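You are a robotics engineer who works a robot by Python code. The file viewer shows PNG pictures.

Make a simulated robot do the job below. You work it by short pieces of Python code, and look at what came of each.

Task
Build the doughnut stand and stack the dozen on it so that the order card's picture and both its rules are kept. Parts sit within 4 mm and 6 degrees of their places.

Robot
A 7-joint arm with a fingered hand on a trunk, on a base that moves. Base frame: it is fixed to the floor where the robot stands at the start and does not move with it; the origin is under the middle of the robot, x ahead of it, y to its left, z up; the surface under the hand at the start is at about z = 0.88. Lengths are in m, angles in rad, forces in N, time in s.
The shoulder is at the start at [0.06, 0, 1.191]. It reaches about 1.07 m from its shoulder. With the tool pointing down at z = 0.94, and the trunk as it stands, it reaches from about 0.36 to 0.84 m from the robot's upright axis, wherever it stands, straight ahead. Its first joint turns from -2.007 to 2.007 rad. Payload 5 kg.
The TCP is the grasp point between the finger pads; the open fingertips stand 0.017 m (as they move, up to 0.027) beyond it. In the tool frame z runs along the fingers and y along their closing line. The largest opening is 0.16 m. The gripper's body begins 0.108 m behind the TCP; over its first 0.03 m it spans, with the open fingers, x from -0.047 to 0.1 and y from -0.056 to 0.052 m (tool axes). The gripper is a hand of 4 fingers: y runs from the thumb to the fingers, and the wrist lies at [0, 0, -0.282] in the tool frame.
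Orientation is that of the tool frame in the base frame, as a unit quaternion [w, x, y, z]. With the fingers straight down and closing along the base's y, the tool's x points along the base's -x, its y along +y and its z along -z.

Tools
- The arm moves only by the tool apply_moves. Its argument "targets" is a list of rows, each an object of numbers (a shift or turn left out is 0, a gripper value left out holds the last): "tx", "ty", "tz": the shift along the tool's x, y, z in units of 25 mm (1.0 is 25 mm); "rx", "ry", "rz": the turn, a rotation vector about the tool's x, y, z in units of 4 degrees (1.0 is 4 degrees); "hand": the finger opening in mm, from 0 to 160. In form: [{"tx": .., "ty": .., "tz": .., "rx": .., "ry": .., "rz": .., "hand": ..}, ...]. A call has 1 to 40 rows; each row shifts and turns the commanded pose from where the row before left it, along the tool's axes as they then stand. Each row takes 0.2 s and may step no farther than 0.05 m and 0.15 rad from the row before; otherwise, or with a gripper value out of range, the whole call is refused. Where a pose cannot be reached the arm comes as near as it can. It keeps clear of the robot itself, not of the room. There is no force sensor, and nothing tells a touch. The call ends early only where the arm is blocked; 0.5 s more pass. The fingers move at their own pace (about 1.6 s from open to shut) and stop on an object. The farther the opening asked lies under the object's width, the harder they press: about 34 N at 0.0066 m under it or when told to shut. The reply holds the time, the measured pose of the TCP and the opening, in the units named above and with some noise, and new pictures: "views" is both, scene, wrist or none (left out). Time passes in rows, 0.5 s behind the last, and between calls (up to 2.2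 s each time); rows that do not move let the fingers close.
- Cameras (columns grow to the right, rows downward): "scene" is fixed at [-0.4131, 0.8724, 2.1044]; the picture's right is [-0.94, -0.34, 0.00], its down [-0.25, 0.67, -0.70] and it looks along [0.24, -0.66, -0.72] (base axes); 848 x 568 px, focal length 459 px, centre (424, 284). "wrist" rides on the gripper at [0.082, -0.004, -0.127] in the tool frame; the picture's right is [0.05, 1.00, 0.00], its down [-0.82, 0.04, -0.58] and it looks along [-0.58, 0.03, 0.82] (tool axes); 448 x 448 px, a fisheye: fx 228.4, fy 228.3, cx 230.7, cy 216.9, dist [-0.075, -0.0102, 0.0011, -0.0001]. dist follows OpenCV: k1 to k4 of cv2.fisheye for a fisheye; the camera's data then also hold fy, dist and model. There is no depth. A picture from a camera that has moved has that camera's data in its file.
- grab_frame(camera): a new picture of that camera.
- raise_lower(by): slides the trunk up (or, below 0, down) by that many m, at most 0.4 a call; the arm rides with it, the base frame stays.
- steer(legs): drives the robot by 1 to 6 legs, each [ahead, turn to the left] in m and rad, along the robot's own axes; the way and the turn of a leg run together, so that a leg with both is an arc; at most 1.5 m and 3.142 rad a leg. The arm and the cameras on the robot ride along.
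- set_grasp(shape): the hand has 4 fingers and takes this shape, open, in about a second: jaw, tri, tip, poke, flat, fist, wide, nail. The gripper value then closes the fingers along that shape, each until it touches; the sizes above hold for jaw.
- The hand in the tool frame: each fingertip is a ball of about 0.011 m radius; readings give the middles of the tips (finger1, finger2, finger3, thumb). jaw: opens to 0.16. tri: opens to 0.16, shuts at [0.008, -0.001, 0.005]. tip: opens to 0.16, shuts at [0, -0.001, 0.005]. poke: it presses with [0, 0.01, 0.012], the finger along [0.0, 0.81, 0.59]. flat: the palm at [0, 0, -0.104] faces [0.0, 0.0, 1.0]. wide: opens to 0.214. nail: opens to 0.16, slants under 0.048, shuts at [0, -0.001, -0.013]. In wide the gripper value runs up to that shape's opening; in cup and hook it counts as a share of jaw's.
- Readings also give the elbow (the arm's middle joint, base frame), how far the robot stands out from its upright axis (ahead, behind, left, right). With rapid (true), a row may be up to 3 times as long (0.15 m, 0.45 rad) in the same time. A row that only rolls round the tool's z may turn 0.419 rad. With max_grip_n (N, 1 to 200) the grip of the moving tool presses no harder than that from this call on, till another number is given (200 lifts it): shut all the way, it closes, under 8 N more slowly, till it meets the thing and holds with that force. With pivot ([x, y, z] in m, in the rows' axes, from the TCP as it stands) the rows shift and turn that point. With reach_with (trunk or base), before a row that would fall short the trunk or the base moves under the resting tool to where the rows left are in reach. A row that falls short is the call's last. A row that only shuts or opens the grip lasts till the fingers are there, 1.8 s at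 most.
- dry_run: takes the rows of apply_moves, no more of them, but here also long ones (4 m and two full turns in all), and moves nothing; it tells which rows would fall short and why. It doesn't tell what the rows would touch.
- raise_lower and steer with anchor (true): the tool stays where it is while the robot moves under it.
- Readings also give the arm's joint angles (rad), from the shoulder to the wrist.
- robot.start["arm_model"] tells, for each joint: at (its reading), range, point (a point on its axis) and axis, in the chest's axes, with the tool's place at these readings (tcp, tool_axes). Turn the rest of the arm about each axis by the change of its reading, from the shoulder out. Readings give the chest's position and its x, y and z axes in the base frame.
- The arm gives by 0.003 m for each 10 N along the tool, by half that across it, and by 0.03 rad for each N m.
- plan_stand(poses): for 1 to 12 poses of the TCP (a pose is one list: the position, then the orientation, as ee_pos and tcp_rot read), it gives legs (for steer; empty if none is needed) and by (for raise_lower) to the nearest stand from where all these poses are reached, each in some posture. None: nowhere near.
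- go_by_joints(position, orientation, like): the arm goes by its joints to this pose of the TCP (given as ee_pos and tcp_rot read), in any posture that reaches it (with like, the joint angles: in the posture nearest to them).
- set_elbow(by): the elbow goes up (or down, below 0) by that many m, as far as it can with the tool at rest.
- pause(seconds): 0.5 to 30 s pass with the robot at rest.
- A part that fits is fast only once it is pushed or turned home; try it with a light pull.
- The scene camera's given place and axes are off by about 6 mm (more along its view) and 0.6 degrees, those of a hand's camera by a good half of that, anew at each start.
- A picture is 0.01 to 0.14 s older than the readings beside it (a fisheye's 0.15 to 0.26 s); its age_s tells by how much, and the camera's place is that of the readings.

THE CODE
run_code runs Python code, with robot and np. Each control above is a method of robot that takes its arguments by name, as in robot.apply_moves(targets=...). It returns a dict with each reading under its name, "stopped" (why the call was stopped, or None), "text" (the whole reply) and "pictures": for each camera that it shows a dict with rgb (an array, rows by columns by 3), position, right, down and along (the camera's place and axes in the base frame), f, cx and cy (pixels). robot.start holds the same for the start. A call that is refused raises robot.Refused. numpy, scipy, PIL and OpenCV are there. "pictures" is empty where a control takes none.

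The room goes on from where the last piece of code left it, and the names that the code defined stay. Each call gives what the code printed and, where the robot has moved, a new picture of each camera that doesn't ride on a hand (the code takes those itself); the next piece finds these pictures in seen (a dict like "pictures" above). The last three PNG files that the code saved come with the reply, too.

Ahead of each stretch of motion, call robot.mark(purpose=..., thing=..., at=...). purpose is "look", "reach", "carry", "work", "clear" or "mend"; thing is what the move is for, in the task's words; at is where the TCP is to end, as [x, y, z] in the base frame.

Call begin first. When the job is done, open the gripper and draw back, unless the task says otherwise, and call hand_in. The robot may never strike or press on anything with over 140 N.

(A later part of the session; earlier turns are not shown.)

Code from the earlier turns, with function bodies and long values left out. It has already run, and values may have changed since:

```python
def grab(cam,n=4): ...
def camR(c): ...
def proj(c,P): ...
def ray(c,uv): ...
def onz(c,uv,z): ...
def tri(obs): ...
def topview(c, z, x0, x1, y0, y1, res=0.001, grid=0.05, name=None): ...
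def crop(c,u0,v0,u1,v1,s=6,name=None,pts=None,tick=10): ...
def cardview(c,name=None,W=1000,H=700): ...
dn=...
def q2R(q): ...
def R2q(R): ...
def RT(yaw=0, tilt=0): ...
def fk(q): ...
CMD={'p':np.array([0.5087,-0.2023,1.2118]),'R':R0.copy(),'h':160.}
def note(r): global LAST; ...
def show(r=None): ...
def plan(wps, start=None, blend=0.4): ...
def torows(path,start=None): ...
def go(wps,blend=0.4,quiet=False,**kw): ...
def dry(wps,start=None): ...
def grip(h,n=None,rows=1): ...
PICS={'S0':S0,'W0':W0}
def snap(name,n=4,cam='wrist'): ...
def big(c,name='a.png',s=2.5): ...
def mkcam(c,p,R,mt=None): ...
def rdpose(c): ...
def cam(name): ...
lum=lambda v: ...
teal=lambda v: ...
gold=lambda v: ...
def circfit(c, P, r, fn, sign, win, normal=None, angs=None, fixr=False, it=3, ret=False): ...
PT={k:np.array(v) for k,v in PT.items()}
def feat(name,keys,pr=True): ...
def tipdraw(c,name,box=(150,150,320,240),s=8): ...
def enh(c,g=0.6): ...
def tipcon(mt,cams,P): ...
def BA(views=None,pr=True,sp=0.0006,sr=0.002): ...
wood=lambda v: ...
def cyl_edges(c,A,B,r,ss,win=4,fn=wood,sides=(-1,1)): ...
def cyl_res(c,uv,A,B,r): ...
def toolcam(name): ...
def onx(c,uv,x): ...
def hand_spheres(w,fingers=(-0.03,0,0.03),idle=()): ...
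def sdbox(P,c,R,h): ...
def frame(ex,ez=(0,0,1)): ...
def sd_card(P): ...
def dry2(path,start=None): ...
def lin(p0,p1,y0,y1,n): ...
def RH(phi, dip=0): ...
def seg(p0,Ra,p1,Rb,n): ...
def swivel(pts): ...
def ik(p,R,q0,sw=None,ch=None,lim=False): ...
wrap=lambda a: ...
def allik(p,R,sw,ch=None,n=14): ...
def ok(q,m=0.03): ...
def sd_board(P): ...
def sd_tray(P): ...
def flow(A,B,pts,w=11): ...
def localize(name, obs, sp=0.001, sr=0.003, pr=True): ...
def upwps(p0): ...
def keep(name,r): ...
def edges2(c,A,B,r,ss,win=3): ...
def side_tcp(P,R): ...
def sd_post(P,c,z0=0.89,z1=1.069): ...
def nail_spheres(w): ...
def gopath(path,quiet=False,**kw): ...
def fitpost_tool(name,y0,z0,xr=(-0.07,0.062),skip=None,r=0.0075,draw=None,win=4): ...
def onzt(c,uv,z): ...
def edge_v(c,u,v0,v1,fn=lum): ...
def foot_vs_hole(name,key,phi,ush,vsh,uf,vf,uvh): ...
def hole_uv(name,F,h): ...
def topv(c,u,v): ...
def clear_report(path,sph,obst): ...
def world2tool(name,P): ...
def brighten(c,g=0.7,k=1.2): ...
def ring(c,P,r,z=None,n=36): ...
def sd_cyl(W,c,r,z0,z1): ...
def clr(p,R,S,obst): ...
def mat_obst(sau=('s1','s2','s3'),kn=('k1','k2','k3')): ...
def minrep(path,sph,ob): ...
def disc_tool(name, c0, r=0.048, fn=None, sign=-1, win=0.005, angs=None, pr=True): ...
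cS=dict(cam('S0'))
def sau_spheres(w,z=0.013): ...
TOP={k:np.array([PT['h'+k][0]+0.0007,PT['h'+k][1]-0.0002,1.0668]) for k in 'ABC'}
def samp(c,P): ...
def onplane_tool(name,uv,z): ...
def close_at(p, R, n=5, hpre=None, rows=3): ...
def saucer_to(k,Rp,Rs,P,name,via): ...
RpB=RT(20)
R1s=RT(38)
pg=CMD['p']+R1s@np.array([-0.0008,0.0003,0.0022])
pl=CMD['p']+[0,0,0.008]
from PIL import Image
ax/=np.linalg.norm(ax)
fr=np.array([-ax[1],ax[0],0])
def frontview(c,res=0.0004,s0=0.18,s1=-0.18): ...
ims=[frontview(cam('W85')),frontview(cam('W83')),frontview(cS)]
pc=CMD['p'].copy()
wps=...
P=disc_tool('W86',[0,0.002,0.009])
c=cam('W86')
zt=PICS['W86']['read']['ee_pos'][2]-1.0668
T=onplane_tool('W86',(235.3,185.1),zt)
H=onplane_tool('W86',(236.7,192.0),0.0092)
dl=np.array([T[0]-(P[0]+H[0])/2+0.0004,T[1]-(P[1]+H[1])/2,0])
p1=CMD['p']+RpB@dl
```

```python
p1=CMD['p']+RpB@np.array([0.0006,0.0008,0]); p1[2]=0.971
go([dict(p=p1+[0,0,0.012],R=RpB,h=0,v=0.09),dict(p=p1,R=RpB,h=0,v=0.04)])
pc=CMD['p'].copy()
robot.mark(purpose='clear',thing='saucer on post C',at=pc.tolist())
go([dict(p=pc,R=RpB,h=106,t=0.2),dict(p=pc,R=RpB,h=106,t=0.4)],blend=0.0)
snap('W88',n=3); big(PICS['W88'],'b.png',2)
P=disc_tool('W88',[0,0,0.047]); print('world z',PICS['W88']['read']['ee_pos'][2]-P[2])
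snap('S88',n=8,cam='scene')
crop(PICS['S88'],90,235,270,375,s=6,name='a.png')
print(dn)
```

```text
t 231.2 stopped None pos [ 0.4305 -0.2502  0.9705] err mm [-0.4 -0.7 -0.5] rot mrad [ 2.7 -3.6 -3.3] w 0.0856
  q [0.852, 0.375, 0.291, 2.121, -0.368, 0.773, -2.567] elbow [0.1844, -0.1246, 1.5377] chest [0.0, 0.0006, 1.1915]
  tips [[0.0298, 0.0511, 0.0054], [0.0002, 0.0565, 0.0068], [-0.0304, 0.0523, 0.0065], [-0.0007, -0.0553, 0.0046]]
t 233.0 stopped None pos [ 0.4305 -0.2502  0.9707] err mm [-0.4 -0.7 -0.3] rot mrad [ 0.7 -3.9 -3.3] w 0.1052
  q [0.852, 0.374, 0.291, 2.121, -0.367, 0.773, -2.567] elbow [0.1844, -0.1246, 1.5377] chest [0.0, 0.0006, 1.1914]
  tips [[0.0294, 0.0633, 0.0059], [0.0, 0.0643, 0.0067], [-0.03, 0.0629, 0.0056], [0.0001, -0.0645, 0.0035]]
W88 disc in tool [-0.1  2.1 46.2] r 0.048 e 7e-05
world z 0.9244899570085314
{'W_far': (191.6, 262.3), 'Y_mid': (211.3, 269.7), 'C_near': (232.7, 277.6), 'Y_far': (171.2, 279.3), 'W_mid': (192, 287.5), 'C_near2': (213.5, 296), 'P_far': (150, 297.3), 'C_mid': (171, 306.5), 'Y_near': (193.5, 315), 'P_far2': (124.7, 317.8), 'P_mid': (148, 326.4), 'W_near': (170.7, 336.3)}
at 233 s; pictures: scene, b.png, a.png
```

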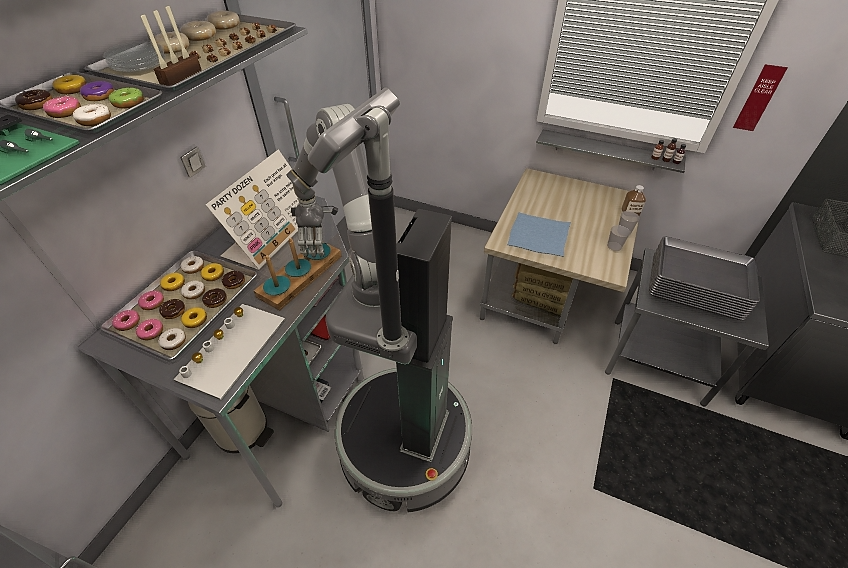

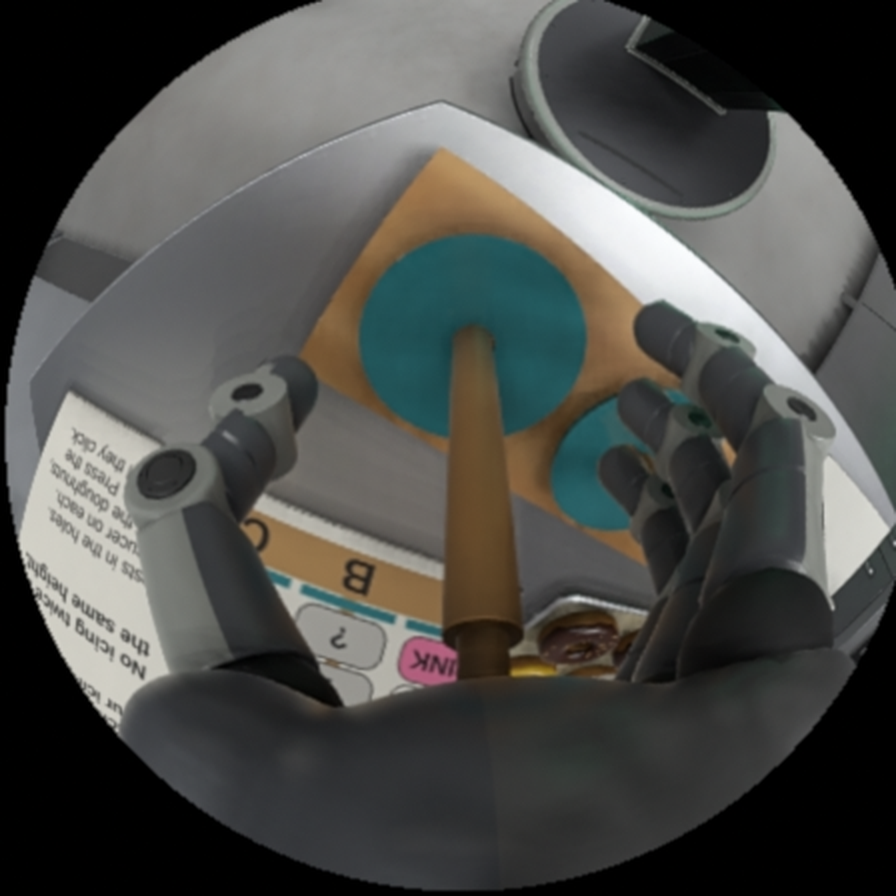

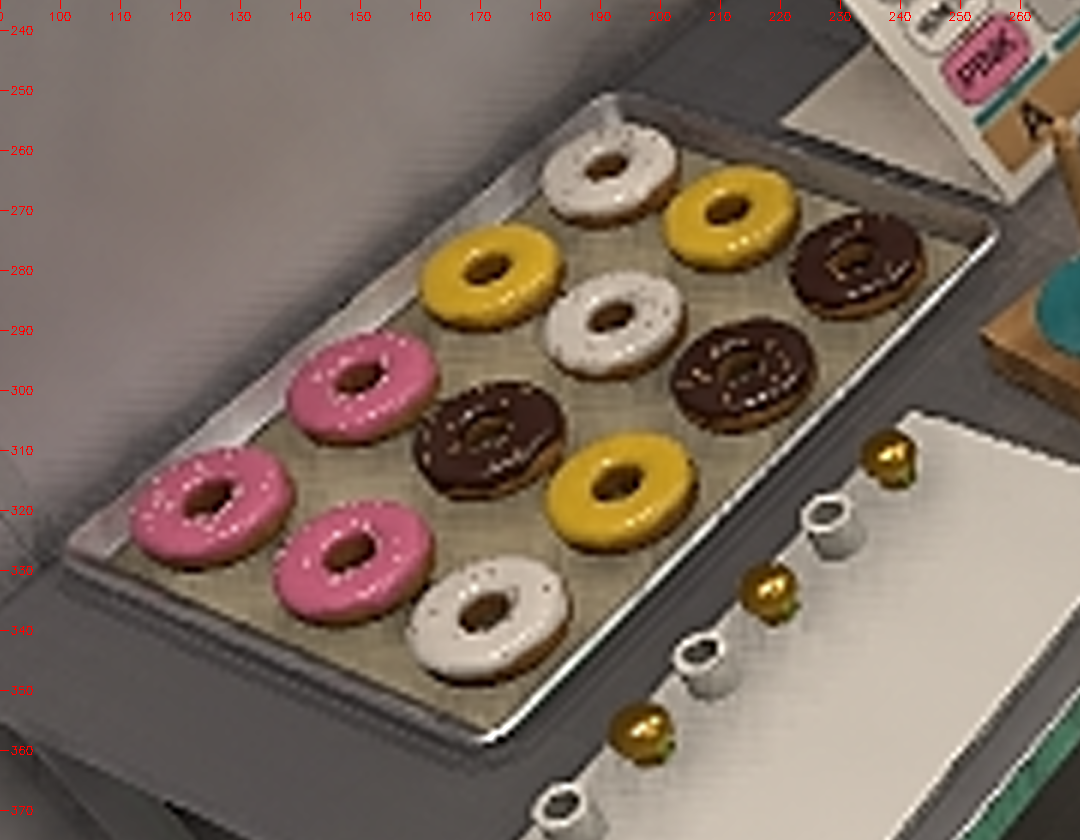

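```python
cS=dict(cam('S0')); cS['rgb']=PICS['S88']['rgb']
topview(brighten(cam('W73'),0.8,1.1),0.908,0.58,0.95,-0.11,0.36,res=0.0005,name='a.png')
topview(brighten(cS,0.8,1.1),0.908,0.58,0.95,-0.11,0.36,res=0.0005,name='b.png')
crop(brighten(cam('W61')),80,125,340,280,s=4,name='c.png')
```

```text
at 233 s; pictures: a.png, b.png, c.png
```

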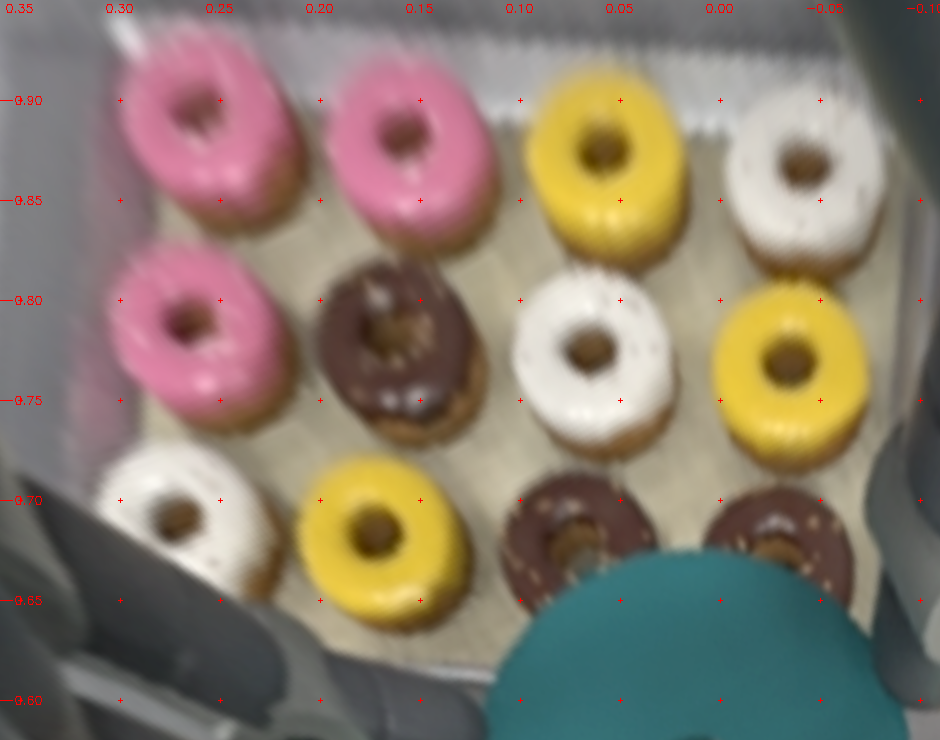

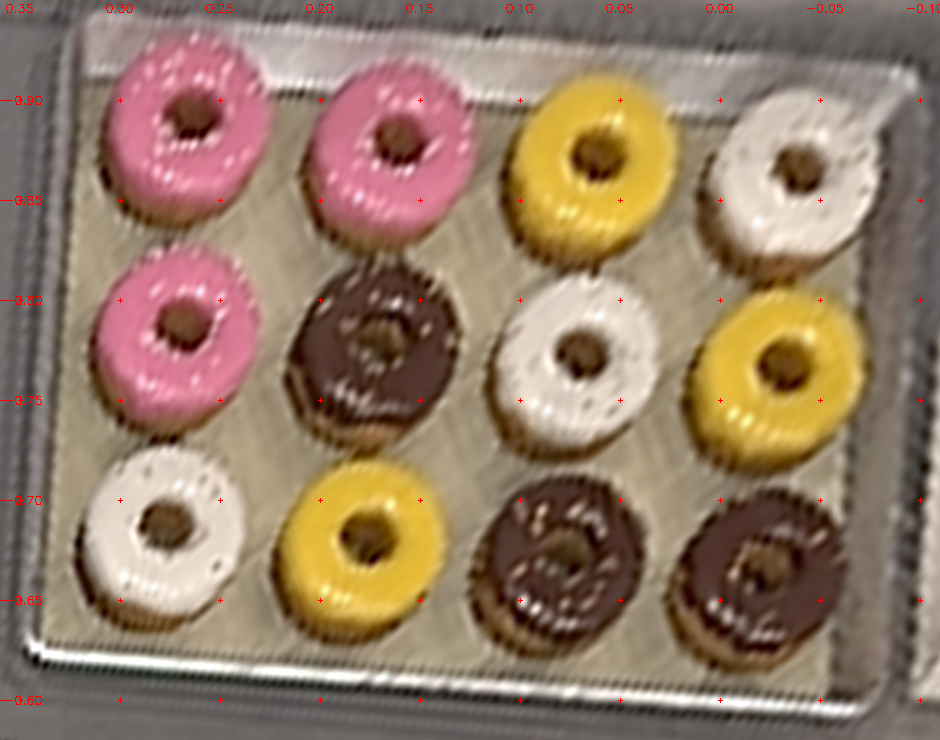

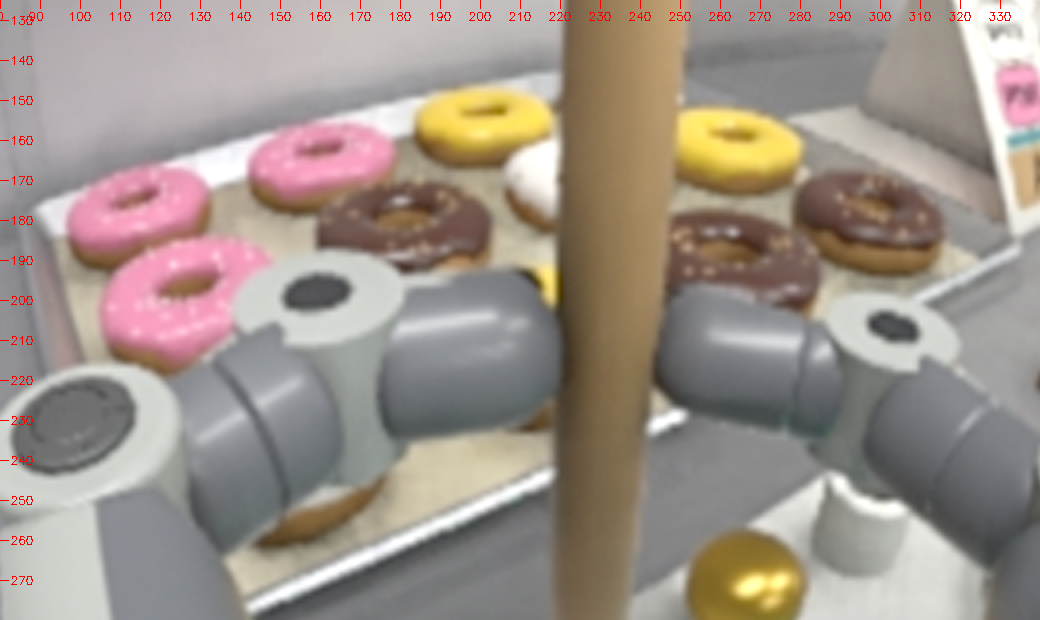

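```python
GC=np.array([0.7755,0.1168]); GA=np.radians(-4.25)
def gxy(u,v,GC=None,GA_=None):
    C=globals()['GC'] if GC is None else GC; A=GA if GA_ is None else GA_
    return np.array([C[0]+u*np.cos(A)-v*np.sin(A),C[1]+u*np.sin(A)+v*np.cos(A)])
COL=[['C','C','Y','W'],['Y','W','C','P'],['W','Y','P','P']]
DN={(r,c):gxy((r-1)*0.1,(c-1.5)*0.1) for r in range(3) for c in range(4)}
print({k:np.round(v,3) for k,v in DN.items()})
def torus_sil(c,C,R=0.026,a=0.014,b=0.014,n=40):
    # silhouette points of a torus with elliptic tube (a horizontal, b vertical)
    o=np.array(c['position']); out=[]
    for t in np.linspace(0,2*np.pi,n,endpoint=False):
        e=np.array([np.cos(t),np.sin(t),0]); ph=np.linspace(0,2*np.pi,181)
        Pp=C+R*e+a*np.cos(ph)[:,None]*e+b*np.sin(ph)[:,None]*np.array([0,0,1.])
        N=b*np.cos(ph)[:,None]*e+a*np.sin(ph)[:,None]*np.array([0,0,1.])
        f=np.sum(N*(Pp-o),1)
        for i in np.where(f[:-1]*f[1:]<0)[0]:
            w=f[i]/(f[i]-f[i+1]); out.append((Pp[i]*(1-w)+Pp[i+1]*w, np.cos(ph[i])>0, N[i]/np.linalg.norm(N[i])))
    return out
def rect(hu,hv,z,n=30):
    pts=[]
    for s in np.linspace(-1,1,n):
        for u,v in ((s*hu,hv),(s*hu,-hv),(hu,s*hv),(-hu,s*hv)): pts.append([*gxy(u,v),z])
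    return pts
def overlay(c,box,s,name,zc=0.898,keys=None):
    pts=[]
    for k in (keys or DN):
        pts+=[proj(c,p) for p,outer,_ in torus_sil(c,np.array([*DN[k],zc]),n=24) if outer]
    pts+=[proj(c,np.array(p)) for p in rect(0.16,0.215,0.899)]
    crop(brighten(c),*box,s=s,name=name,pts=pts)
overlay(cam('W61'),(80,125,345,290),5,'a.png')
overlay(cam('W76'),(120,220,330,350),6,'b.png')
overlay(cS,(95,240,265,365),7,'c.png')
```

```text
{(0, 0): array([ 0.665, -0.025]), (0, 1): array([0.672, 0.074]), (0, 2): array([0.679, 0.174]), (0, 3): array([0.687, 0.274]), (1, 0): array([ 0.764, -0.033]), (1, 1): array([0.772, 0.067]), (1, 2): array([0.779, 0.167]), (1, 3): array([0.787, 0.266]), (2, 0): array([ 0.864, -0.04 ]), (2, 1): array([0.872, 0.06 ]), (2, 2): array([0.879, 0.159]), (2, 3): array([0.886, 0.259])}
at 233 s; pictures: a.png, b.png, c.png
```

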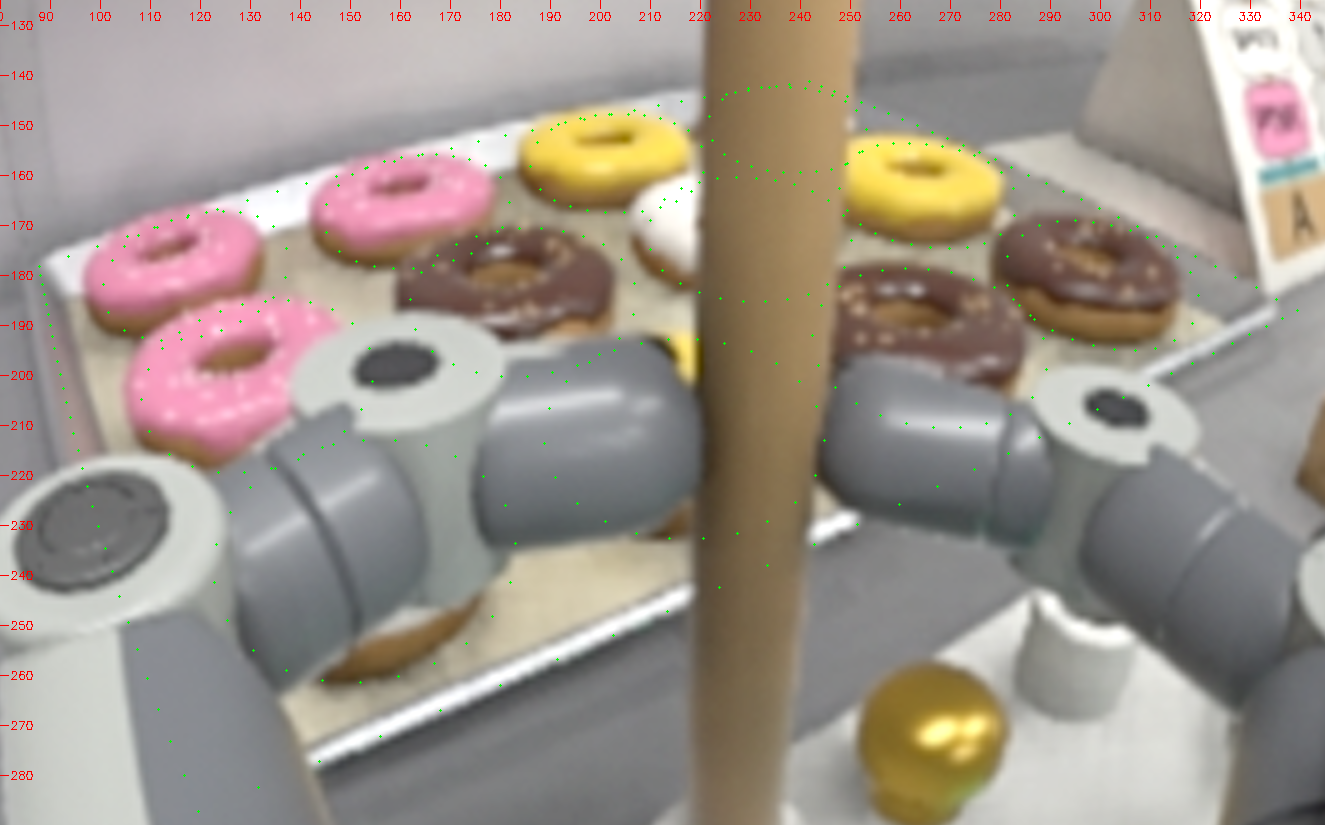

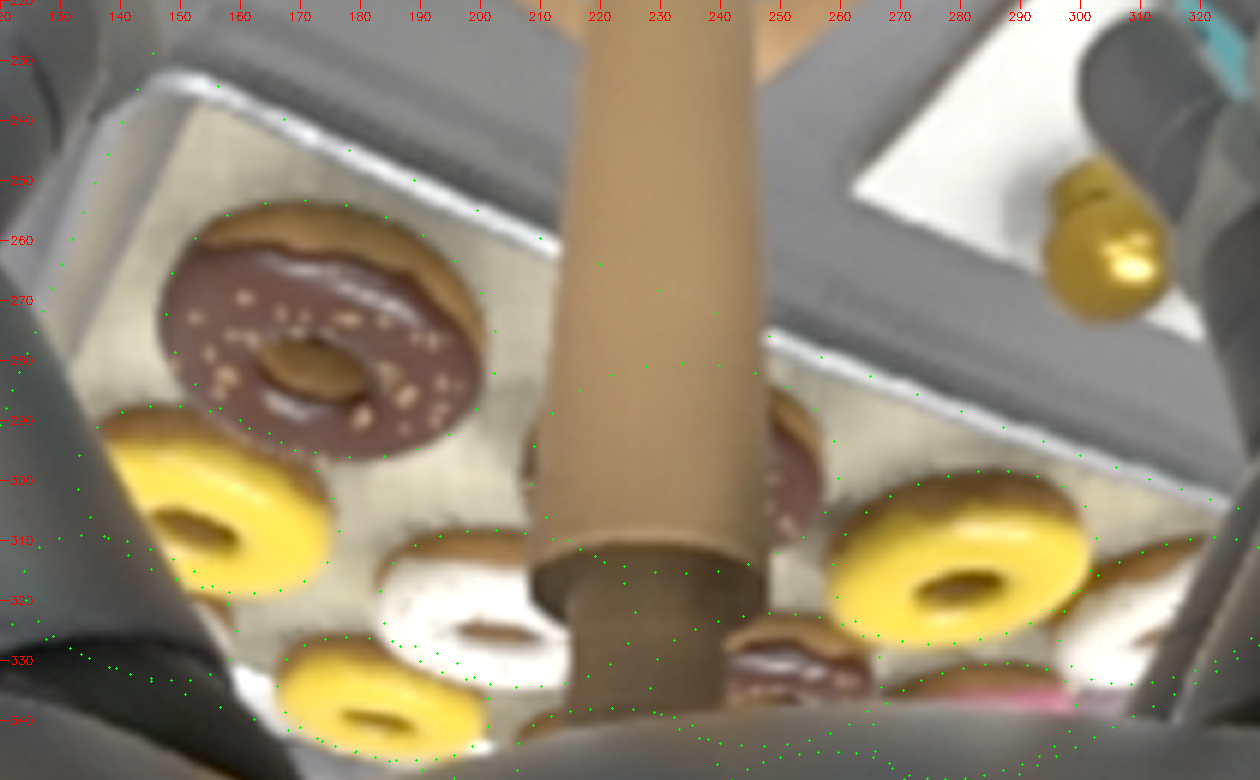

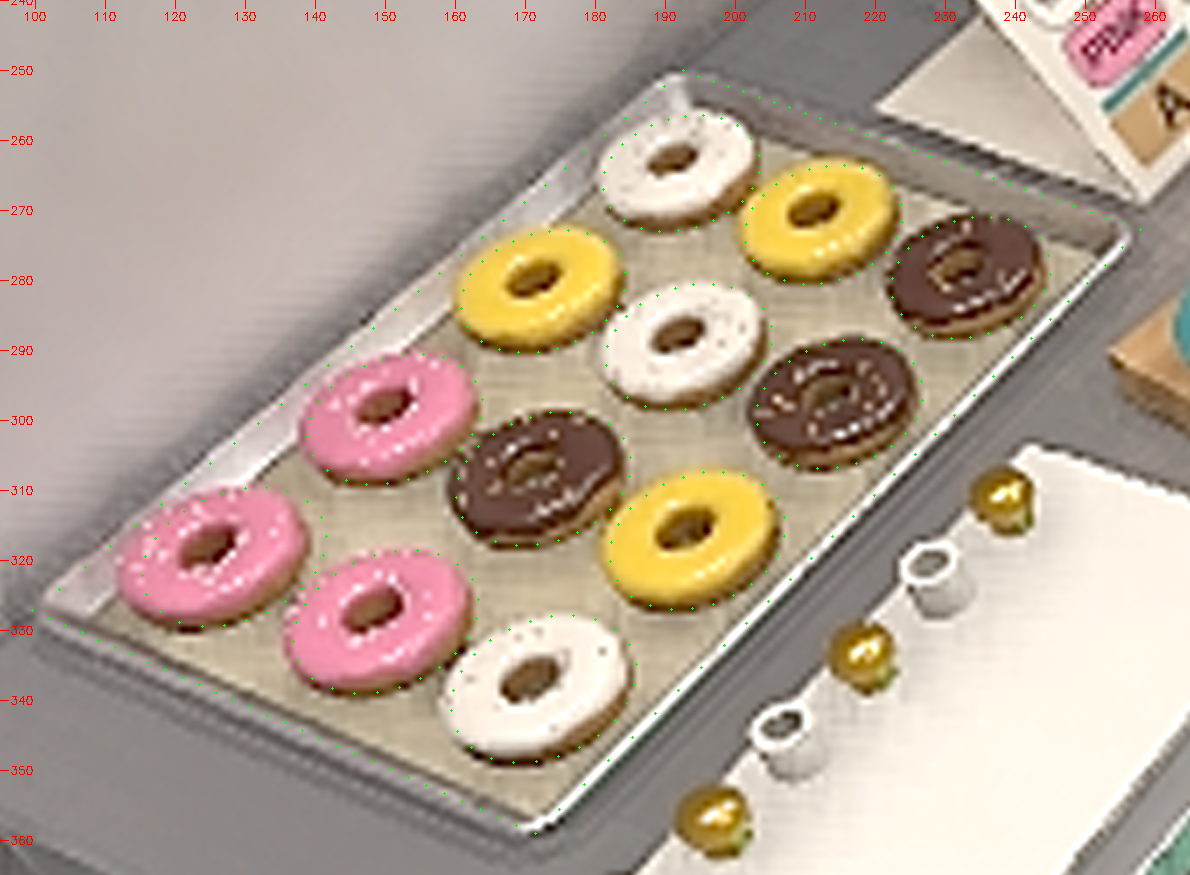

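```python
ZC=0.8985
def sd_torus(W,C,z=None):
    z=ZC if z is None else z
    q=np.linalg.norm(W[:,:2]-np.array(C)[:2],axis=1)-0.026
    return np.hypot(q,W[:,2]-z)-0.014
def sd_tray2(W):
    d=W[:,:2]-GC; u=d[:,0]*np.cos(GA)+d[:,1]*np.sin(GA); v=-d[:,0]*np.sin(GA)+d[:,1]*np.cos(GA)
    q=np.stack([np.abs(u)-0.16,np.abs(v)-0.215],1)
    s=np.linalg.norm(np.maximum(q,0),axis=1)+np.minimum(q.max(1),0)   # horizontal distance outside the rim line
    P=np.stack([s,W[:,2]],1)
    def seg(a,b):
        a=np.array(a);b=np.array(b);t=np.clip(((P-a)@(b-a))/((b-a)@(b-a)),0,1); return np.linalg.norm(P-a-t[:,None]*(b-a),axis=1)
    return np.minimum(seg((-0.012,0.8835),(-0.003,0.899))-0.001,seg((-0.002,0.899),(0.001,0.899))-0.0025)
def sd_floor(W): return W[:,2]-0.8845
def sd_wall(W): 
    return 0.95-W[:,0]
print(hand_spheres(0.09,(0,),(-0.03,0.03))[18:36])
def tip_spheres(w,drift=False):
    S=hand_spheres(w,(0,),(-0.03,0.03))
    if drift:
        ex=[]
        for x in (-0.03,0.03):
            for a,b in (((0.12,-0.012),(0.101,0.001)),((0.101,0.001),(0.092,-0.03))):
                for t in np.linspace(0,1,5): ex.append([x,a[0]+t*(b[0]-a[0]),a[1]+t*(b[1]-a[1]),0.011])
        S=np.vstack([S,ex])
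    return S
SH={'jaw':hand_spheres(0.09),'tip':tip_spheres(0.09,True)}
SHO=np.array([0.06,0.0])
keys=list(DN)
CAND={}
static={'tray':sd_tray2,'card':sd_card,'wall':sd_wall,'board':sd_board}
static.update({k:v for k,v in mat_obst(()).items() if k!='board'})
for k in keys:
    for sh,S in SH.items():
        L=[]
        for yaw in range(-150,76,5):
            for tilt in (0,6,9,12,15,18,22,26):
                R=RT(yaw,tilt); p=np.array([*DN[k],ZC+0.002])-0.005*R[:,2]
                wr=p-0.282*R[:,2]
                if np.linalg.norm(wr[:2]-SHO)>0.765: continue
                az=np.degrees(np.arctan2(DN[k][1],DN[k][0]-0.06))
                if yaw-az>66: continue
                W=p+S[:,:3]@R.T
                st=min(float(np.min(f(W)-S[:,3])) for f in static.values())
                fl=float(np.min(sd_floor(W)-S[:,3]))
                if fl<0.0005: continue
                dd=[float(np.min(sd_torus(W,DN[j])-S[:,3])) if j!=k else 1 for j in keys]
                L.append([yaw,tilt,st]+dd)
                break
        CAND[k,sh]=np.array(L).reshape(-1,15)
def best(k,rem,sh,yawlim=(-150,75)):
    A=CAND[k,sh]; A=A[(A[:,0]>=yawlim[0])&(A[:,0]<=yawlim[1])]
    if len(A)==0: return (-1,0,0)
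    idx=[2]+[3+keys.index(j) for j in rem if j!=k]
    m=A[:,idx].min(1); i=np.argmax(np.minimum(m,0.02)-0.00002*np.abs(A[:,0]-20)-0.00005*A[:,1]); return (m[i],A[i,0],A[i,1])
for k in keys:
    print(k,COL[k[0]][k[1]],'full tray:',{sh:np.round(np.array(best(k,keys,sh))*[1000,1,1],1) for sh in SH},'alone:',{sh:np.round(np.array(best(k,[],sh))*[1000,1,1],1) for sh in SH})
```

```text
[[-0.03    0.122  -0.012   0.011 ]
 [-0.03    0.1186 -0.0156  0.011 ]
 [-0.03    0.1152 -0.0192  0.011 ]
 [-0.03    0.1118 -0.0228  0.011 ]
 [-0.03    0.1084 -0.0264  0.011 ]
 [-0.03    0.105  -0.03    0.011 ]
 [-0.03    0.105  -0.03    0.011 ]
 [-0.03    0.1    -0.035   0.0112]
 [-0.03    0.095  -0.04    0.0114]
 [-0.03    0.09   -0.045   0.0116]
 [-0.03    0.085  -0.05    0.0118]
 [-0.03    0.08   -0.055   0.012 ]
 [-0.03    0.08   -0.055   0.012 ]
 [-0.03    0.072  -0.065   0.0124]
 [-0.03    0.064  -0.075   0.0128]
 [-0.03    0.056  -0.085   0.0132]
 [-0.03    0.048  -0.095   0.0136]
 [-0.03    0.04   -0.105   0.014 ]]
(0, 0) C full tray: {'jaw': array([-8.4,  5. ,  0. ]), 'tip': array([-3.1, 40. ,  0. ])} alone: {'jaw': array([  3.6, -45. ,   0. ]), 'tip': array([ 2.8, 35. ,  0. ])}
(0, 1) C full tray: {'jaw': array([ -8.1, -15. ,   0. ]), 'tip': array([-3.1, 40. ,  0. ])} alone: {'jaw': array([ 21.1, -15. ,   0. ]), 'tip': array([ 23., -10.,   0.])}
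(0, 2) Y full tray: {'jaw': array([ -8.1, -15. ,   0. ]), 'tip': array([-3.1, 40. ,  0. ])} alone: {'jaw': array([ 21.1, -15. ,   0. ]), 'tip': array([ 23., -10.,   0.])}
(0, 3) W full tray: {'jaw': array([ -9.7, -10. ,   0. ]), 'tip': array([ 4.4, 35. ,  0. ])} alone: {'jaw': array([   2.8, -145. ,    0. ]), 'tip': array([ 4.4, 35. ,  0. ])}
(1, 0) Y full tray: {'jaw': array([-8.2, 40. ,  0. ]), 'tip': array([  -1.5, -140. ,    0. ])} alone: {'jaw': array([ 21., -70.,   0.]), 'tip': array([ 21., -70.,   0.])}
(1, 1) W full tray: {'jaw': array([-8.2, 40. ,  0. ]), 'tip': array([-4.9, 40. ,  0. ])} alone: {'jaw': array([86.2, 20. ,  0. ]), 'tip': array([66.3, 20. ,  0. ])}
(1, 2) C full tray: {'jaw': array([-8.2, 40. ,  0. ]), 'tip': array([-4.9, 40. ,  0. ])} alone: {'jaw': array([77.7, 20. ,  0. ]), 'tip': array([30.1, 20. ,  0. ])}
(1, 3) P full tray: {'jaw': array([-8.8,  5. ,  6. ]), 'tip': array([  0.6, -50. ,   6. ])} alone: {'jaw': array([ 9., 75.,  6.]), 'tip': array([  7.8, -55. ,   9. ])}
(2, 0) W full tray: {'jaw': array([-1000,     0,     0]), 'tip': array([-7.4, 10. ,  9. ])} alone: {'jaw': array([-1000,     0,     0]), 'tip': array([ 2.5, 35. , 12. ])}
(2, 1) Y full tray: {'jaw': array([-1000,     0,     0]), 'tip': array([-7.7, 10. , 12. ])} alone: {'jaw': array([-1000,     0,     0]), 'tip': array([20.8, 15. , 12. ])}
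(2, 2) P full tray: {'jaw': array([-1000,     0,     0]), 'tip': array([-8.9, 10. , 15. ])} alone: {'jaw': array([-1000,     0,     0]), 'tip': array([20.9, 15. , 15. ])}
(2, 3) P full tray: {'jaw': array([-1000,     0,     0]), 'tip': array([-1000,     0,     0])} alone: {'jaw': array([-1000,     0,     0]), 'tip': array([-1000,     0,     0])}
at 233 s; pictures: none, as the robot has not moved
```

```python
def build(SHO,head=0,delta=0.003,w=0.09,shapes=('jaw','tip')):
    C={}
    SS={'jaw':(hand_spheres(w),None),'tip':(tip_spheres(w),tip_spheres(0.078,True)[-20:])}
    for k in keys:
        for sh in shapes:
            S,Sd=SS[sh]; L=[]
            for yaw in range(-150,76,5):
                for tilt in (0,3,6,9,12,15,18,22,26):
                    R=RT(yaw,tilt); p=np.array([*DN[k],ZC+delta])-0.005*R[:,2]
                    wr=p-0.282*R[:,2]
                    if np.linalg.norm(wr[:2]-SHO)>0.765: continue
                    az=np.degrees(np.arctan2(DN[k][1]-SHO[1],DN[k][0]-SHO[0]))
                    if yaw-az>66: continue
                    def ev(S,add):
                        W=p+S[:,:3]@R.T
                        return np.array([min(float(np.min(f(W)-S[:,3])) for f in static.values())]+[float(np.min(sd_torus(W,DN[j])-S[:,3])) if j!=k else 1 for j in keys])+add, float(np.min(sd_floor(W)-S[:,3]))+add
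                    v,fl=ev(S,0)
                    if Sd is not None:
                        v2,fl2=ev(Sd,0.003); v=np.minimum(v,v2); fl=min(fl,fl2)
                    if fl<0.0005: continue
                    L.append([yaw,tilt]+list(v)); break
            C[k,sh]=np.array(L).reshape(-1,15)
    return C
CAND=build(np.array([0.13,0.0]))
for k in keys:
    print(k,COL[k[0]][k[1]],'full tray:',{sh:np.round(np.array(best(k,keys,sh))*[1000,1,1],1) for sh in SH},'alone:',{sh:np.round(np.array(best(k,[],sh))*[1000,1,1],1) for sh in SH})
NEED={'A':'PWYC','B':'CPWY','C':'WYCP'}
from functools import lru_cache
def solve(shapes,yawlim=(-150,75),cap=0.006,first=None):
    @lru_cache(None)
    def f(rem,lv):
        if not rem: return (0,())
        bestv=(-1e9,())
        for k in rem:
            col=COL[k[0]][k[1]]
            posts=[i for i,pn in enumerate('ABC') if lv[i]<4 and NEED[pn][lv[i]]==col]
            if not posts: continue
            shs=shapes if (first is None or len(rem)<12) else first
            b=max([(best(k,rem,sh,yawlim)+(sh,)) for sh in shs],key=lambda t:min(t[0],cap)+(0.0005 if t[3]=='jaw' else 0))
            sc=-(cap-min(b[0],cap))**2*1e6-0.004*abs(b[1]-20)
            for i in posts:
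                l2=list(lv); l2[i]+=1
                v,seq=f(tuple(j for j in rem if j!=k),tuple(l2))
                if sc+v>bestv[0]: bestv=(sc+v,((k,col,'ABC'[i],lv[i],round(b[0]*1000,1),b[1],b[2],b[3]),)+seq)
        return bestv
    return f(tuple(keys),(0,0,0))
for shapes,first in ((('tip',),None),(('jaw',),('tip',)),(('jaw','tip'),None)):
    v,seq=solve(shapes,first=first); print(shapes,round(v,1))
    for s in seq: print('   ',s)
```

```text
(0, 0) C full tray: {'jaw': array([-8.,  5.,  0.]), 'tip': array([ 0.6, 40. ,  0. ])} alone: {'jaw': array([  4.1, -45. ,   0. ]), 'tip': array([ 3.3, 35. ,  0. ])}
(0, 1) C full tray: {'jaw': array([ -7.7, -15. ,   0. ]), 'tip': array([ 0.6, 40. ,  0. ])} alone: {'jaw': array([ 21.6, -15. ,   0. ]), 'tip': array([ 26.5, -10. ,   0. ])}
(0, 2) Y full tray: {'jaw': array([ -7.7, -15. ,   0. ]), 'tip': array([ 0.6, 40. ,  0. ])} alone: {'jaw': array([ 21.6, -15. ,   0. ]), 'tip': array([ 26.5, -10. ,   0. ])}
(0, 3) W full tray: {'jaw': array([ -9.3, -10. ,   0. ]), 'tip': array([ 4.9, 35. ,  0. ])} alone: {'jaw': array([   3.3, -145. ,    0. ]), 'tip': array([ 4.9, 35. ,  0. ])}
(1, 0) Y full tray: {'jaw': array([-8.,  5.,  0.]), 'tip': array([   2.2, -140. ,    0. ])} alone: {'jaw': array([ 21.5, -70. ,   0. ]), 'tip': array([ 21.5, -70. ,   0. ])}
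(1, 1) W full tray: {'jaw': array([ -7.7, -15. ,   0. ]), 'tip': array([-3.4, 40. ,  0. ])} alone: {'jaw': array([86.6, 20. ,  0. ]), 'tip': array([66.7, 20. ,  0. ])}
(1, 2) C full tray: {'jaw': array([ -7.7, -15. ,   0. ]), 'tip': array([-3.4, 40. ,  0. ])} alone: {'jaw': array([78.1, 20. ,  0. ]), 'tip': array([30.5, 20. ,  0. ])}
(1, 3) P full tray: {'jaw': array([-7.7, 75. ,  0. ]), 'tip': array([ 2.2, 40. ,  0. ])} alone: {'jaw': array([  21.4, -100. ,    0. ]), 'tip': array([ 23.1, -95. ,   0. ])}
(2, 0) W full tray: {'jaw': array([-8.,  5.,  0.]), 'tip': array([-3.4, 40. ,  0. ])} alone: {'jaw': array([ 3.3, 35. ,  0. ]), 'tip': array([ 3.3, 35. ,  0. ])}
(2, 1) Y full tray: {'jaw': array([ -7.7, -15. ,   0. ]), 'tip': array([-3.4, 40. ,  0. ])} alone: {'jaw': array([21.3, 15. ,  0. ]), 'tip': array([21.3, 15. ,  0. ])}
(2, 2) P full tray: {'jaw': array([-7.9, 40. ,  3. ]), 'tip': array([-4., 45.,  3.])} alone: {'jaw': array([20.2, 15. ,  3. ]), 'tip': array([20.2, 15. ,  3. ])}
(2, 3) P full tray: {'jaw': array([-1000,     0,     0]), 'tip': array([-0.5, 40. ,  9. ])} alone: {'jaw': array([-1000,     0,     0]), 'tip': array([-0.2, 45. ,  9. ])}
('tip',) -54.9
    ((0, 3), 'W', 'C', 0, np.float64(4.9), np.float64(35.0), np.float64(0.0), 'tip')
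    ((0, 2), 'Y', 'C', 1, np.float64(9.4), np.float64(30.0), np.float64(0.0), 'tip')
    ((0, 1), 'C', 'B', 0, np.float64(9.4), np.float64(30.0), np.float64(0.0), 'tip')
    ((1, 3), 'P', 'A', 0, np.float64(8.0), np.float64(50.0), np.float64(0.0), 'tip')
    ((1, 1), 'W', 'A', 1, np.float64(10.8), np.float64(45.0), np.float64(0.0), 'tip')
    ((1, 2), 'C', 'C', 2, np.float64(30.5), np.float64(20.0), np.float64(0.0), 'tip')
    ((2, 3), 'P', 'B', 1, np.float64(-0.2), np.float64(45.0), np.float64(9.0), 'tip')
    ((2, 2), 'P', 'C', 3, np.float64(9.2), np.float64(30.0), np.float64(3.0), 'tip')
    ((2, 1), 'Y', 'A', 2, np.float64(9.4), np.float64(30.0), np.float64(0.0), 'tip')
    ((2, 0), 'W', 'B', 2, np.float64(3.3), np.float64(35.0), np.float64(0.0), 'tip')
    ((1, 0), 'Y', 'B', 3, np.float64(10.4), np.float64(-55.0), np.float64(0.0), 'tip')
    ((0, 0), 'C', 'A', 3, np.float64(3.3), np.float64(35.0), np.float64(0.0), 'tip')
('jaw',) -276.2
    ((2, 3), 'P', 'A', 0, np.float64(-0.5), np.float64(40.0), np.float64(9.0), 'tip')
    ((0, 1), 'C', 'B', 0, np.float64(-7.7), np.float64(-15.0), np.float64(0.0), 'jaw')
    ((1, 1), 'W', 'C', 0, np.float64(5.2), np.float64(55.0), np.float64(0.0), 'jaw')
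    ((2, 2), 'P', 'B', 1, np.float64(4.7), np.float64(25.0), np.float64(3.0), 'jaw')
    ((2, 1), 'Y', 'C', 1, np.float64(9.4), np.float64(30.0), np.float64(0.0), 'jaw')
    ((1, 2), 'C', 'C', 2, np.float64(19.2), np.float64(-140.0), np.float64(0.0), 'jaw')
    ((1, 3), 'P', 'C', 3, np.float64(10.8), np.float64(-130.0), np.float64(0.0), 'jaw')
    ((2, 0), 'W', 'A', 1, np.float64(0.7), np.float64(30.0), np.float64(0.0), 'jaw')
    ((0, 2), 'Y', 'A', 2, np.float64(9.4), np.float64(-150.0), np.float64(0.0), 'jaw')
    ((0, 3), 'W', 'B', 2, np.float64(3.3), np.float64(-145.0), np.float64(0.0), 'jaw')
    ((1, 0), 'Y', 'B', 3, np.float64(10.4), np.float64(-55.0), np.float64(0.0), 'jaw')
    ((0, 0), 'C', 'A', 3, np.float64(4.1), np.float64(-45.0), np.float64(0.0), 'jaw')
('jaw', 'tip') -51.3
    ((0, 3), 'W', 'C', 0, np.float64(4.9), np.float64(35.0), np.float64(0.0), 'tip')
    ((0, 2), 'Y', 'C', 1, np.float64(9.4), np.float64(30.0), np.float64(0.0), 'tip')
    ((0, 1), 'C', 'B', 0, np.float64(9.4), np.float64(30.0), np.float64(0.0), 'tip')
    ((1, 3), 'P', 'A', 0, np.float64(8.0), np.float64(50.0), np.float64(0.0), 'tip')
    ((1, 1), 'W', 'A', 1, np.float64(10.8), np.float64(45.0), np.float64(0.0), 'tip')
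    ((1, 2), 'C', 'C', 2, np.float64(34.7), np.float64(20.0), np.float64(0.0), 'jaw')
    ((2, 3), 'P', 'B', 1, np.float64(-0.2), np.float64(45.0), np.float64(9.0), 'tip')
    ((2, 2), 'P', 'C', 3, np.float64(9.2), np.float64(30.0), np.float64(3.0), 'jaw')
    ((2, 1), 'Y', 'A', 2, np.float64(9.4), np.float64(30.0), np.float64(0.0), 'jaw')
    ((2, 0), 'W', 'B', 2, np.float64(3.3), np.float64(35.0), np.float64(0.0), 'tip')
    ((1, 0), 'Y', 'B', 3, np.float64(10.4), np.float64(-55.0), np.float64(0.0), 'jaw')
    ((0, 0), 'C', 'A', 3, np.float64(4.1), np.float64(-45.0), np.float64(0.0), 'jaw')
at 233 s; pictures: none, as the robot has not moved
```

```python
from scipy.spatial.transform import Rotation as Rot
def RD(yaw,tilt=0,roll=2):
    # roll>0 raises the finger side
    return RT(yaw,tilt)@Rot.from_rotvec([np.radians(-roll),0,0]).as_matrix()
print(RD(0,0,2)@np.array([0,0.1,0]))
def build2(SHO,delta=0.002,w=0.09,roll=2):
    C={}
    S,Sd=tip_spheres(w),tip_spheres(0.078,True)[-20:]
    for k in keys:
        L=[]
        for yaw in range(-70,76,5):
            for tilt in (0,3,6,9,12,15,18,22,26):
                R=RD(yaw,tilt,roll); p=np.array([*DN[k],ZC+delta])-0.005*R[:,2]
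                wr=p-0.282*R[:,2]
                if np.linalg.norm(wr[:2]-SHO)>0.765: continue
                az=np.degrees(np.arctan2(DN[k][1]-SHO[1],DN[k][0]-SHO[0]))
                if yaw-az>62: continue
                def ev(S,add):
                    W=p+S[:,:3]@R.T
                    return np.array([min(float(np.min(f(W)-S[:,3])) for f in static.values())]+[float(np.min(sd_torus(W,DN[j])-S[:,3])) if j!=k else 1 for j in keys])+add, float(np.min(sd_floor(W)-S[:,3]))+add
                v,fl=ev(S,0); v2,fl2=ev(Sd,0.003); v=np.minimum(v,v2); fl=min(fl,fl2)
                if fl<0.0005: continue
                L.append([yaw,tilt]+list(v)); break
        C[k,'tip']=np.array(L).reshape(-1,15)
    return C
CAND=build2(np.array([0.13,0.0]))
def solve2(rem0=None,lv0=(0,0,0),yawlim=(-70,75),cap=0.008):
    @lru_cache(None)
    def f(rem,lv):
        if not rem: return (0,())
        bestv=(-1e9,())
        for k in rem:
            col=COL[k[0]][k[1]]
            posts=[i for i,pn in enumerate('ABC') if lv[i]<4 and NEED[pn][lv[i]]==col and (i==0 or lv[i-1]<=max(lv[i],1))]
            if not posts: continue
            b=best(k,rem,'tip',yawlim)
            sc=-(cap-min(b[0],cap))**2*1e6-0.02*abs(b[1]-25)
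            for i in posts:
                l2=list(lv); l2[i]+=1
                v,seq=f(tuple(j for j in rem if j!=k),tuple(l2))
                if sc+v>bestv[0]: bestv=(sc+v,((k,col,'ABC'[i],lv[i],round(float(b[0])*1000,1),float(b[1]),float(b[2])),)+seq)
        return bestv
    return f(tuple(rem0 or keys),lv0)
v,seq=solve2(); print(v)
for s in seq: print('   ',s)
```

```text
[0.     0.0999 0.0035]
-128.46697683504726
    ((0, 3), 'W', 'C', 0, 5.3, 35.0, 0.0)
    ((1, 3), 'P', 'A', 0, 10.2, 45.0, 0.0)
    ((1, 2), 'C', 'B', 0, 13.7, 35.0, 0.0)
    ((0, 2), 'Y', 'C', 1, 8.7, 30.0, 0.0)
    ((0, 1), 'C', 'C', 2, 8.7, 30.0, 0.0)
    ((2, 3), 'P', 'B', 1, 1.2, 40.0, 9.0)
    ((1, 1), 'W', 'B', 2, 18.8, 40.0, 0.0)
    ((2, 2), 'P', 'C', 3, 8.0, 30.0, 3.0)
    ((2, 1), 'Y', 'B', 3, 8.1, 30.0, 0.0)
    ((2, 0), 'W', 'A', 1, 1.8, 35.0, 0.0)
    ((1, 0), 'Y', 'A', 2, 8.9, -55.0, 0.0)
    ((0, 0), 'C', 'A', 3, 2.4, 40.0, 0.0)
at 233 s; pictures: none, as the robot has not moved
```

```python
cS=dict(cam('S0')); cS['rgb']=PICS['S88']['rgb']
th=np.linspace(0,2*np.pi,72)
pts=[proj(cS,np.array([0.068+0.302*np.cos(t),0.302*np.sin(t),0.0])) for t in th]+[proj(cS,np.array([0.39,y,0.0])) for y in np.arange(-0.4,0.06,0.02)]
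crop(brighten(cS,0.6,1.2),240,300,440,500,s=5,name='a.png',pts=pts)
print(onz(cS,(327,429),0.0))
pc=CMD['p'].copy()
Rd=RD(35)
hov=np.array([DN[0,3][0]-0.068,DN[0,3][1],0.955])
wps=[dict(p=pc+[-0.002,0.0,0.125],R=RpB,h=106,v=0.2),
     dict(p=pc+[0.02,0.04,0.148],R=RT(22),h=106,v=0.2),
     dict(p=np.array([0.52,0.02,1.11]),R=RT(28),h=110,v=0.235),
     dict(p=np.array([0.60,0.22,1.0]),R=Rd,h=130,v=0.235),
     dict(p=hov,R=Rd,h=140,v=0.15)]
ob=mat_obst(()); ob['card']=sd_card; ob['tray']=sd_tray2
minrep(plan(wps),hand_spheres,ob)
print(dry(wps))
```

```text
[0.4008 0.0274 0.    ]
20 rows; {'pB': (17, 0), 'k3': (19, 19), 'pC': (20, 0), 'pA': (29, 7), 'cup3': (30, 19), 'cup2': (46, 18), 'tray': (50, 19)}
every row is in reach
fingertips at the last pose, as now bent (base frame): [[0.559, 0.308, 0.952], [0.583, 0.326, 0.951], [0.608, 0.342, 0.952], [0.656, 0.22, 0.95]]
at 233 s; pictures: scene, a.png
```

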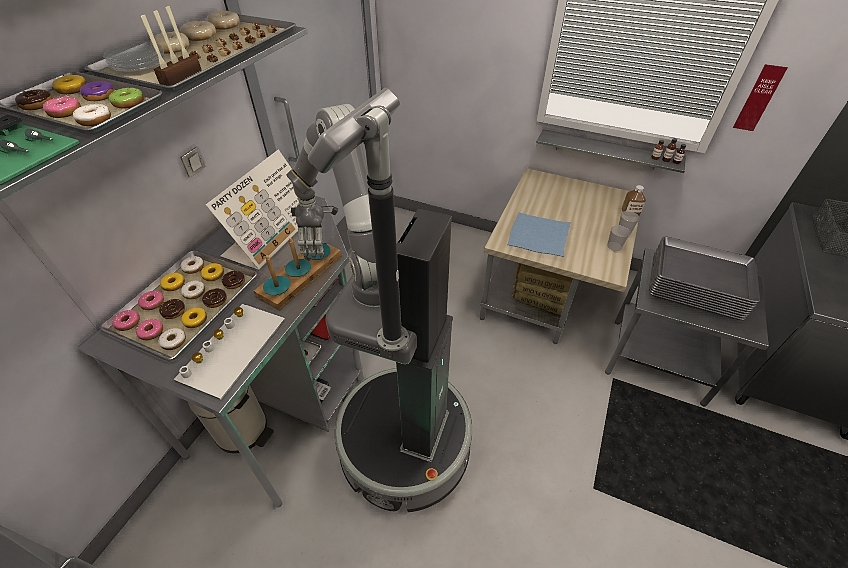

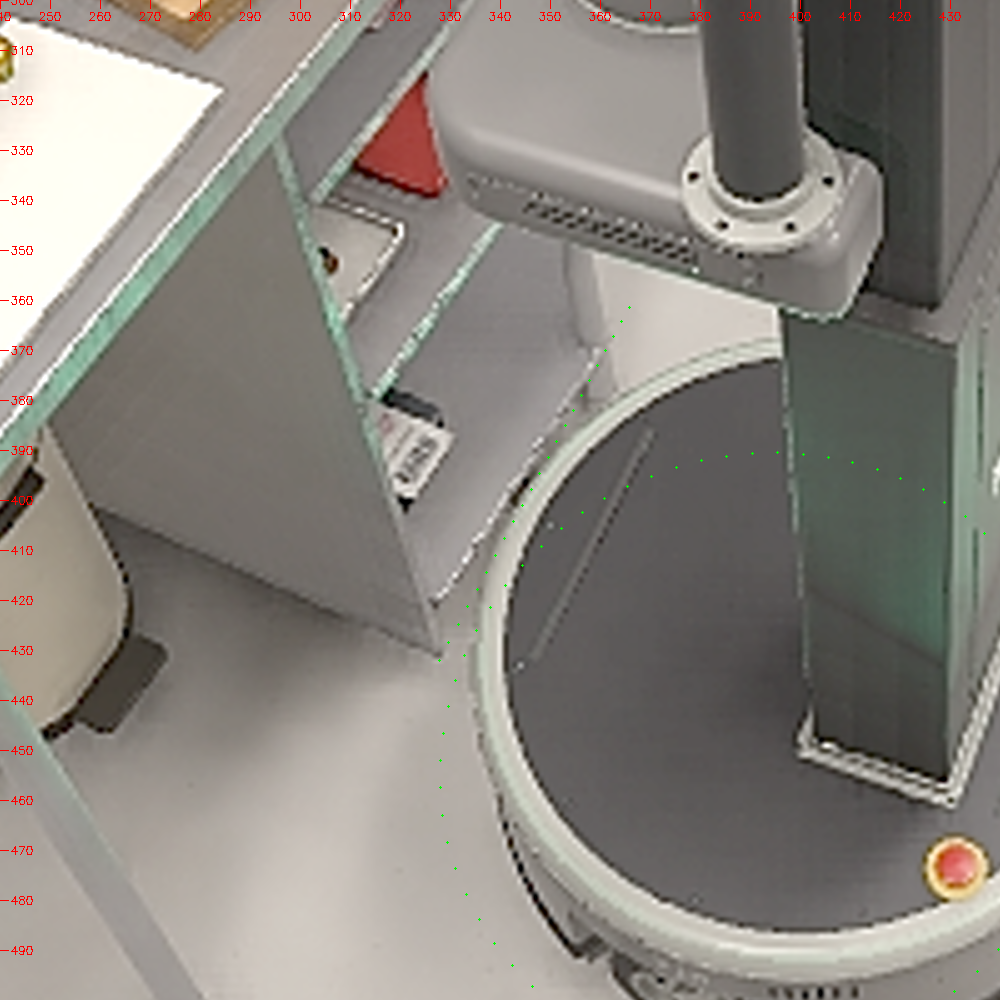

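```python
hov[2]=0.965; wps[-1]['p']=hov
robot.mark(purpose='reach',thing='white doughnut',at=[float(DN[0,3][0]),float(DN[0,3][1]),0.905])
go(wps)
r=robot.set_grasp(shape='tip'); note(r); show(r); CMD['h']=160
snap('W89',n=3); big(PICS['W89'],'b.png',2)
print(LAST['robot x, y, heading'],LAST['chest position'])
```

```text
t 237.3 stopped None pos [0.6187 0.2726 0.9644] err mm [-0.2 -1.2 -0.6] rot mrad [2.2 2.2 1. ] w 0.138
  q [-0.073, 0.801, 0.548, 1.492, -0.733, 1.145, -1.77] elbow [0.3604, 0.0391, 1.4372] chest [-0.0001, 0.0008, 1.1915]
  tips [[0.0296, 0.0802, 0.0062], [-0.0002, 0.0814, 0.0066], [-0.0302, 0.0807, 0.0065], [0.0001, -0.0837, 0.0034]]
t 238.2 stopped None pos [0.6189 0.2725 0.9646] err mm [ 0.  -1.3 -0.4] rot mrad [4.7 0.9 1. ] w 0.1599
  q [-0.072, 0.799, 0.548, 1.494, -0.733, 1.141, -1.77] elbow [0.358, 0.0416, 1.4372] chest [0.0, 0.0008, 1.1915]
  tips [[0.0305, 0.1216, -0.0116], [-0.0001, 0.091, 0.0062], [-0.0303, 0.1236, -0.0134], [0.0005, -0.0933, 0.0041]]
[0.0004, 0.0022, -0.006] [0.0, 0.0008, 1.1915]
at 238 s; pictures: scene, b.png
```

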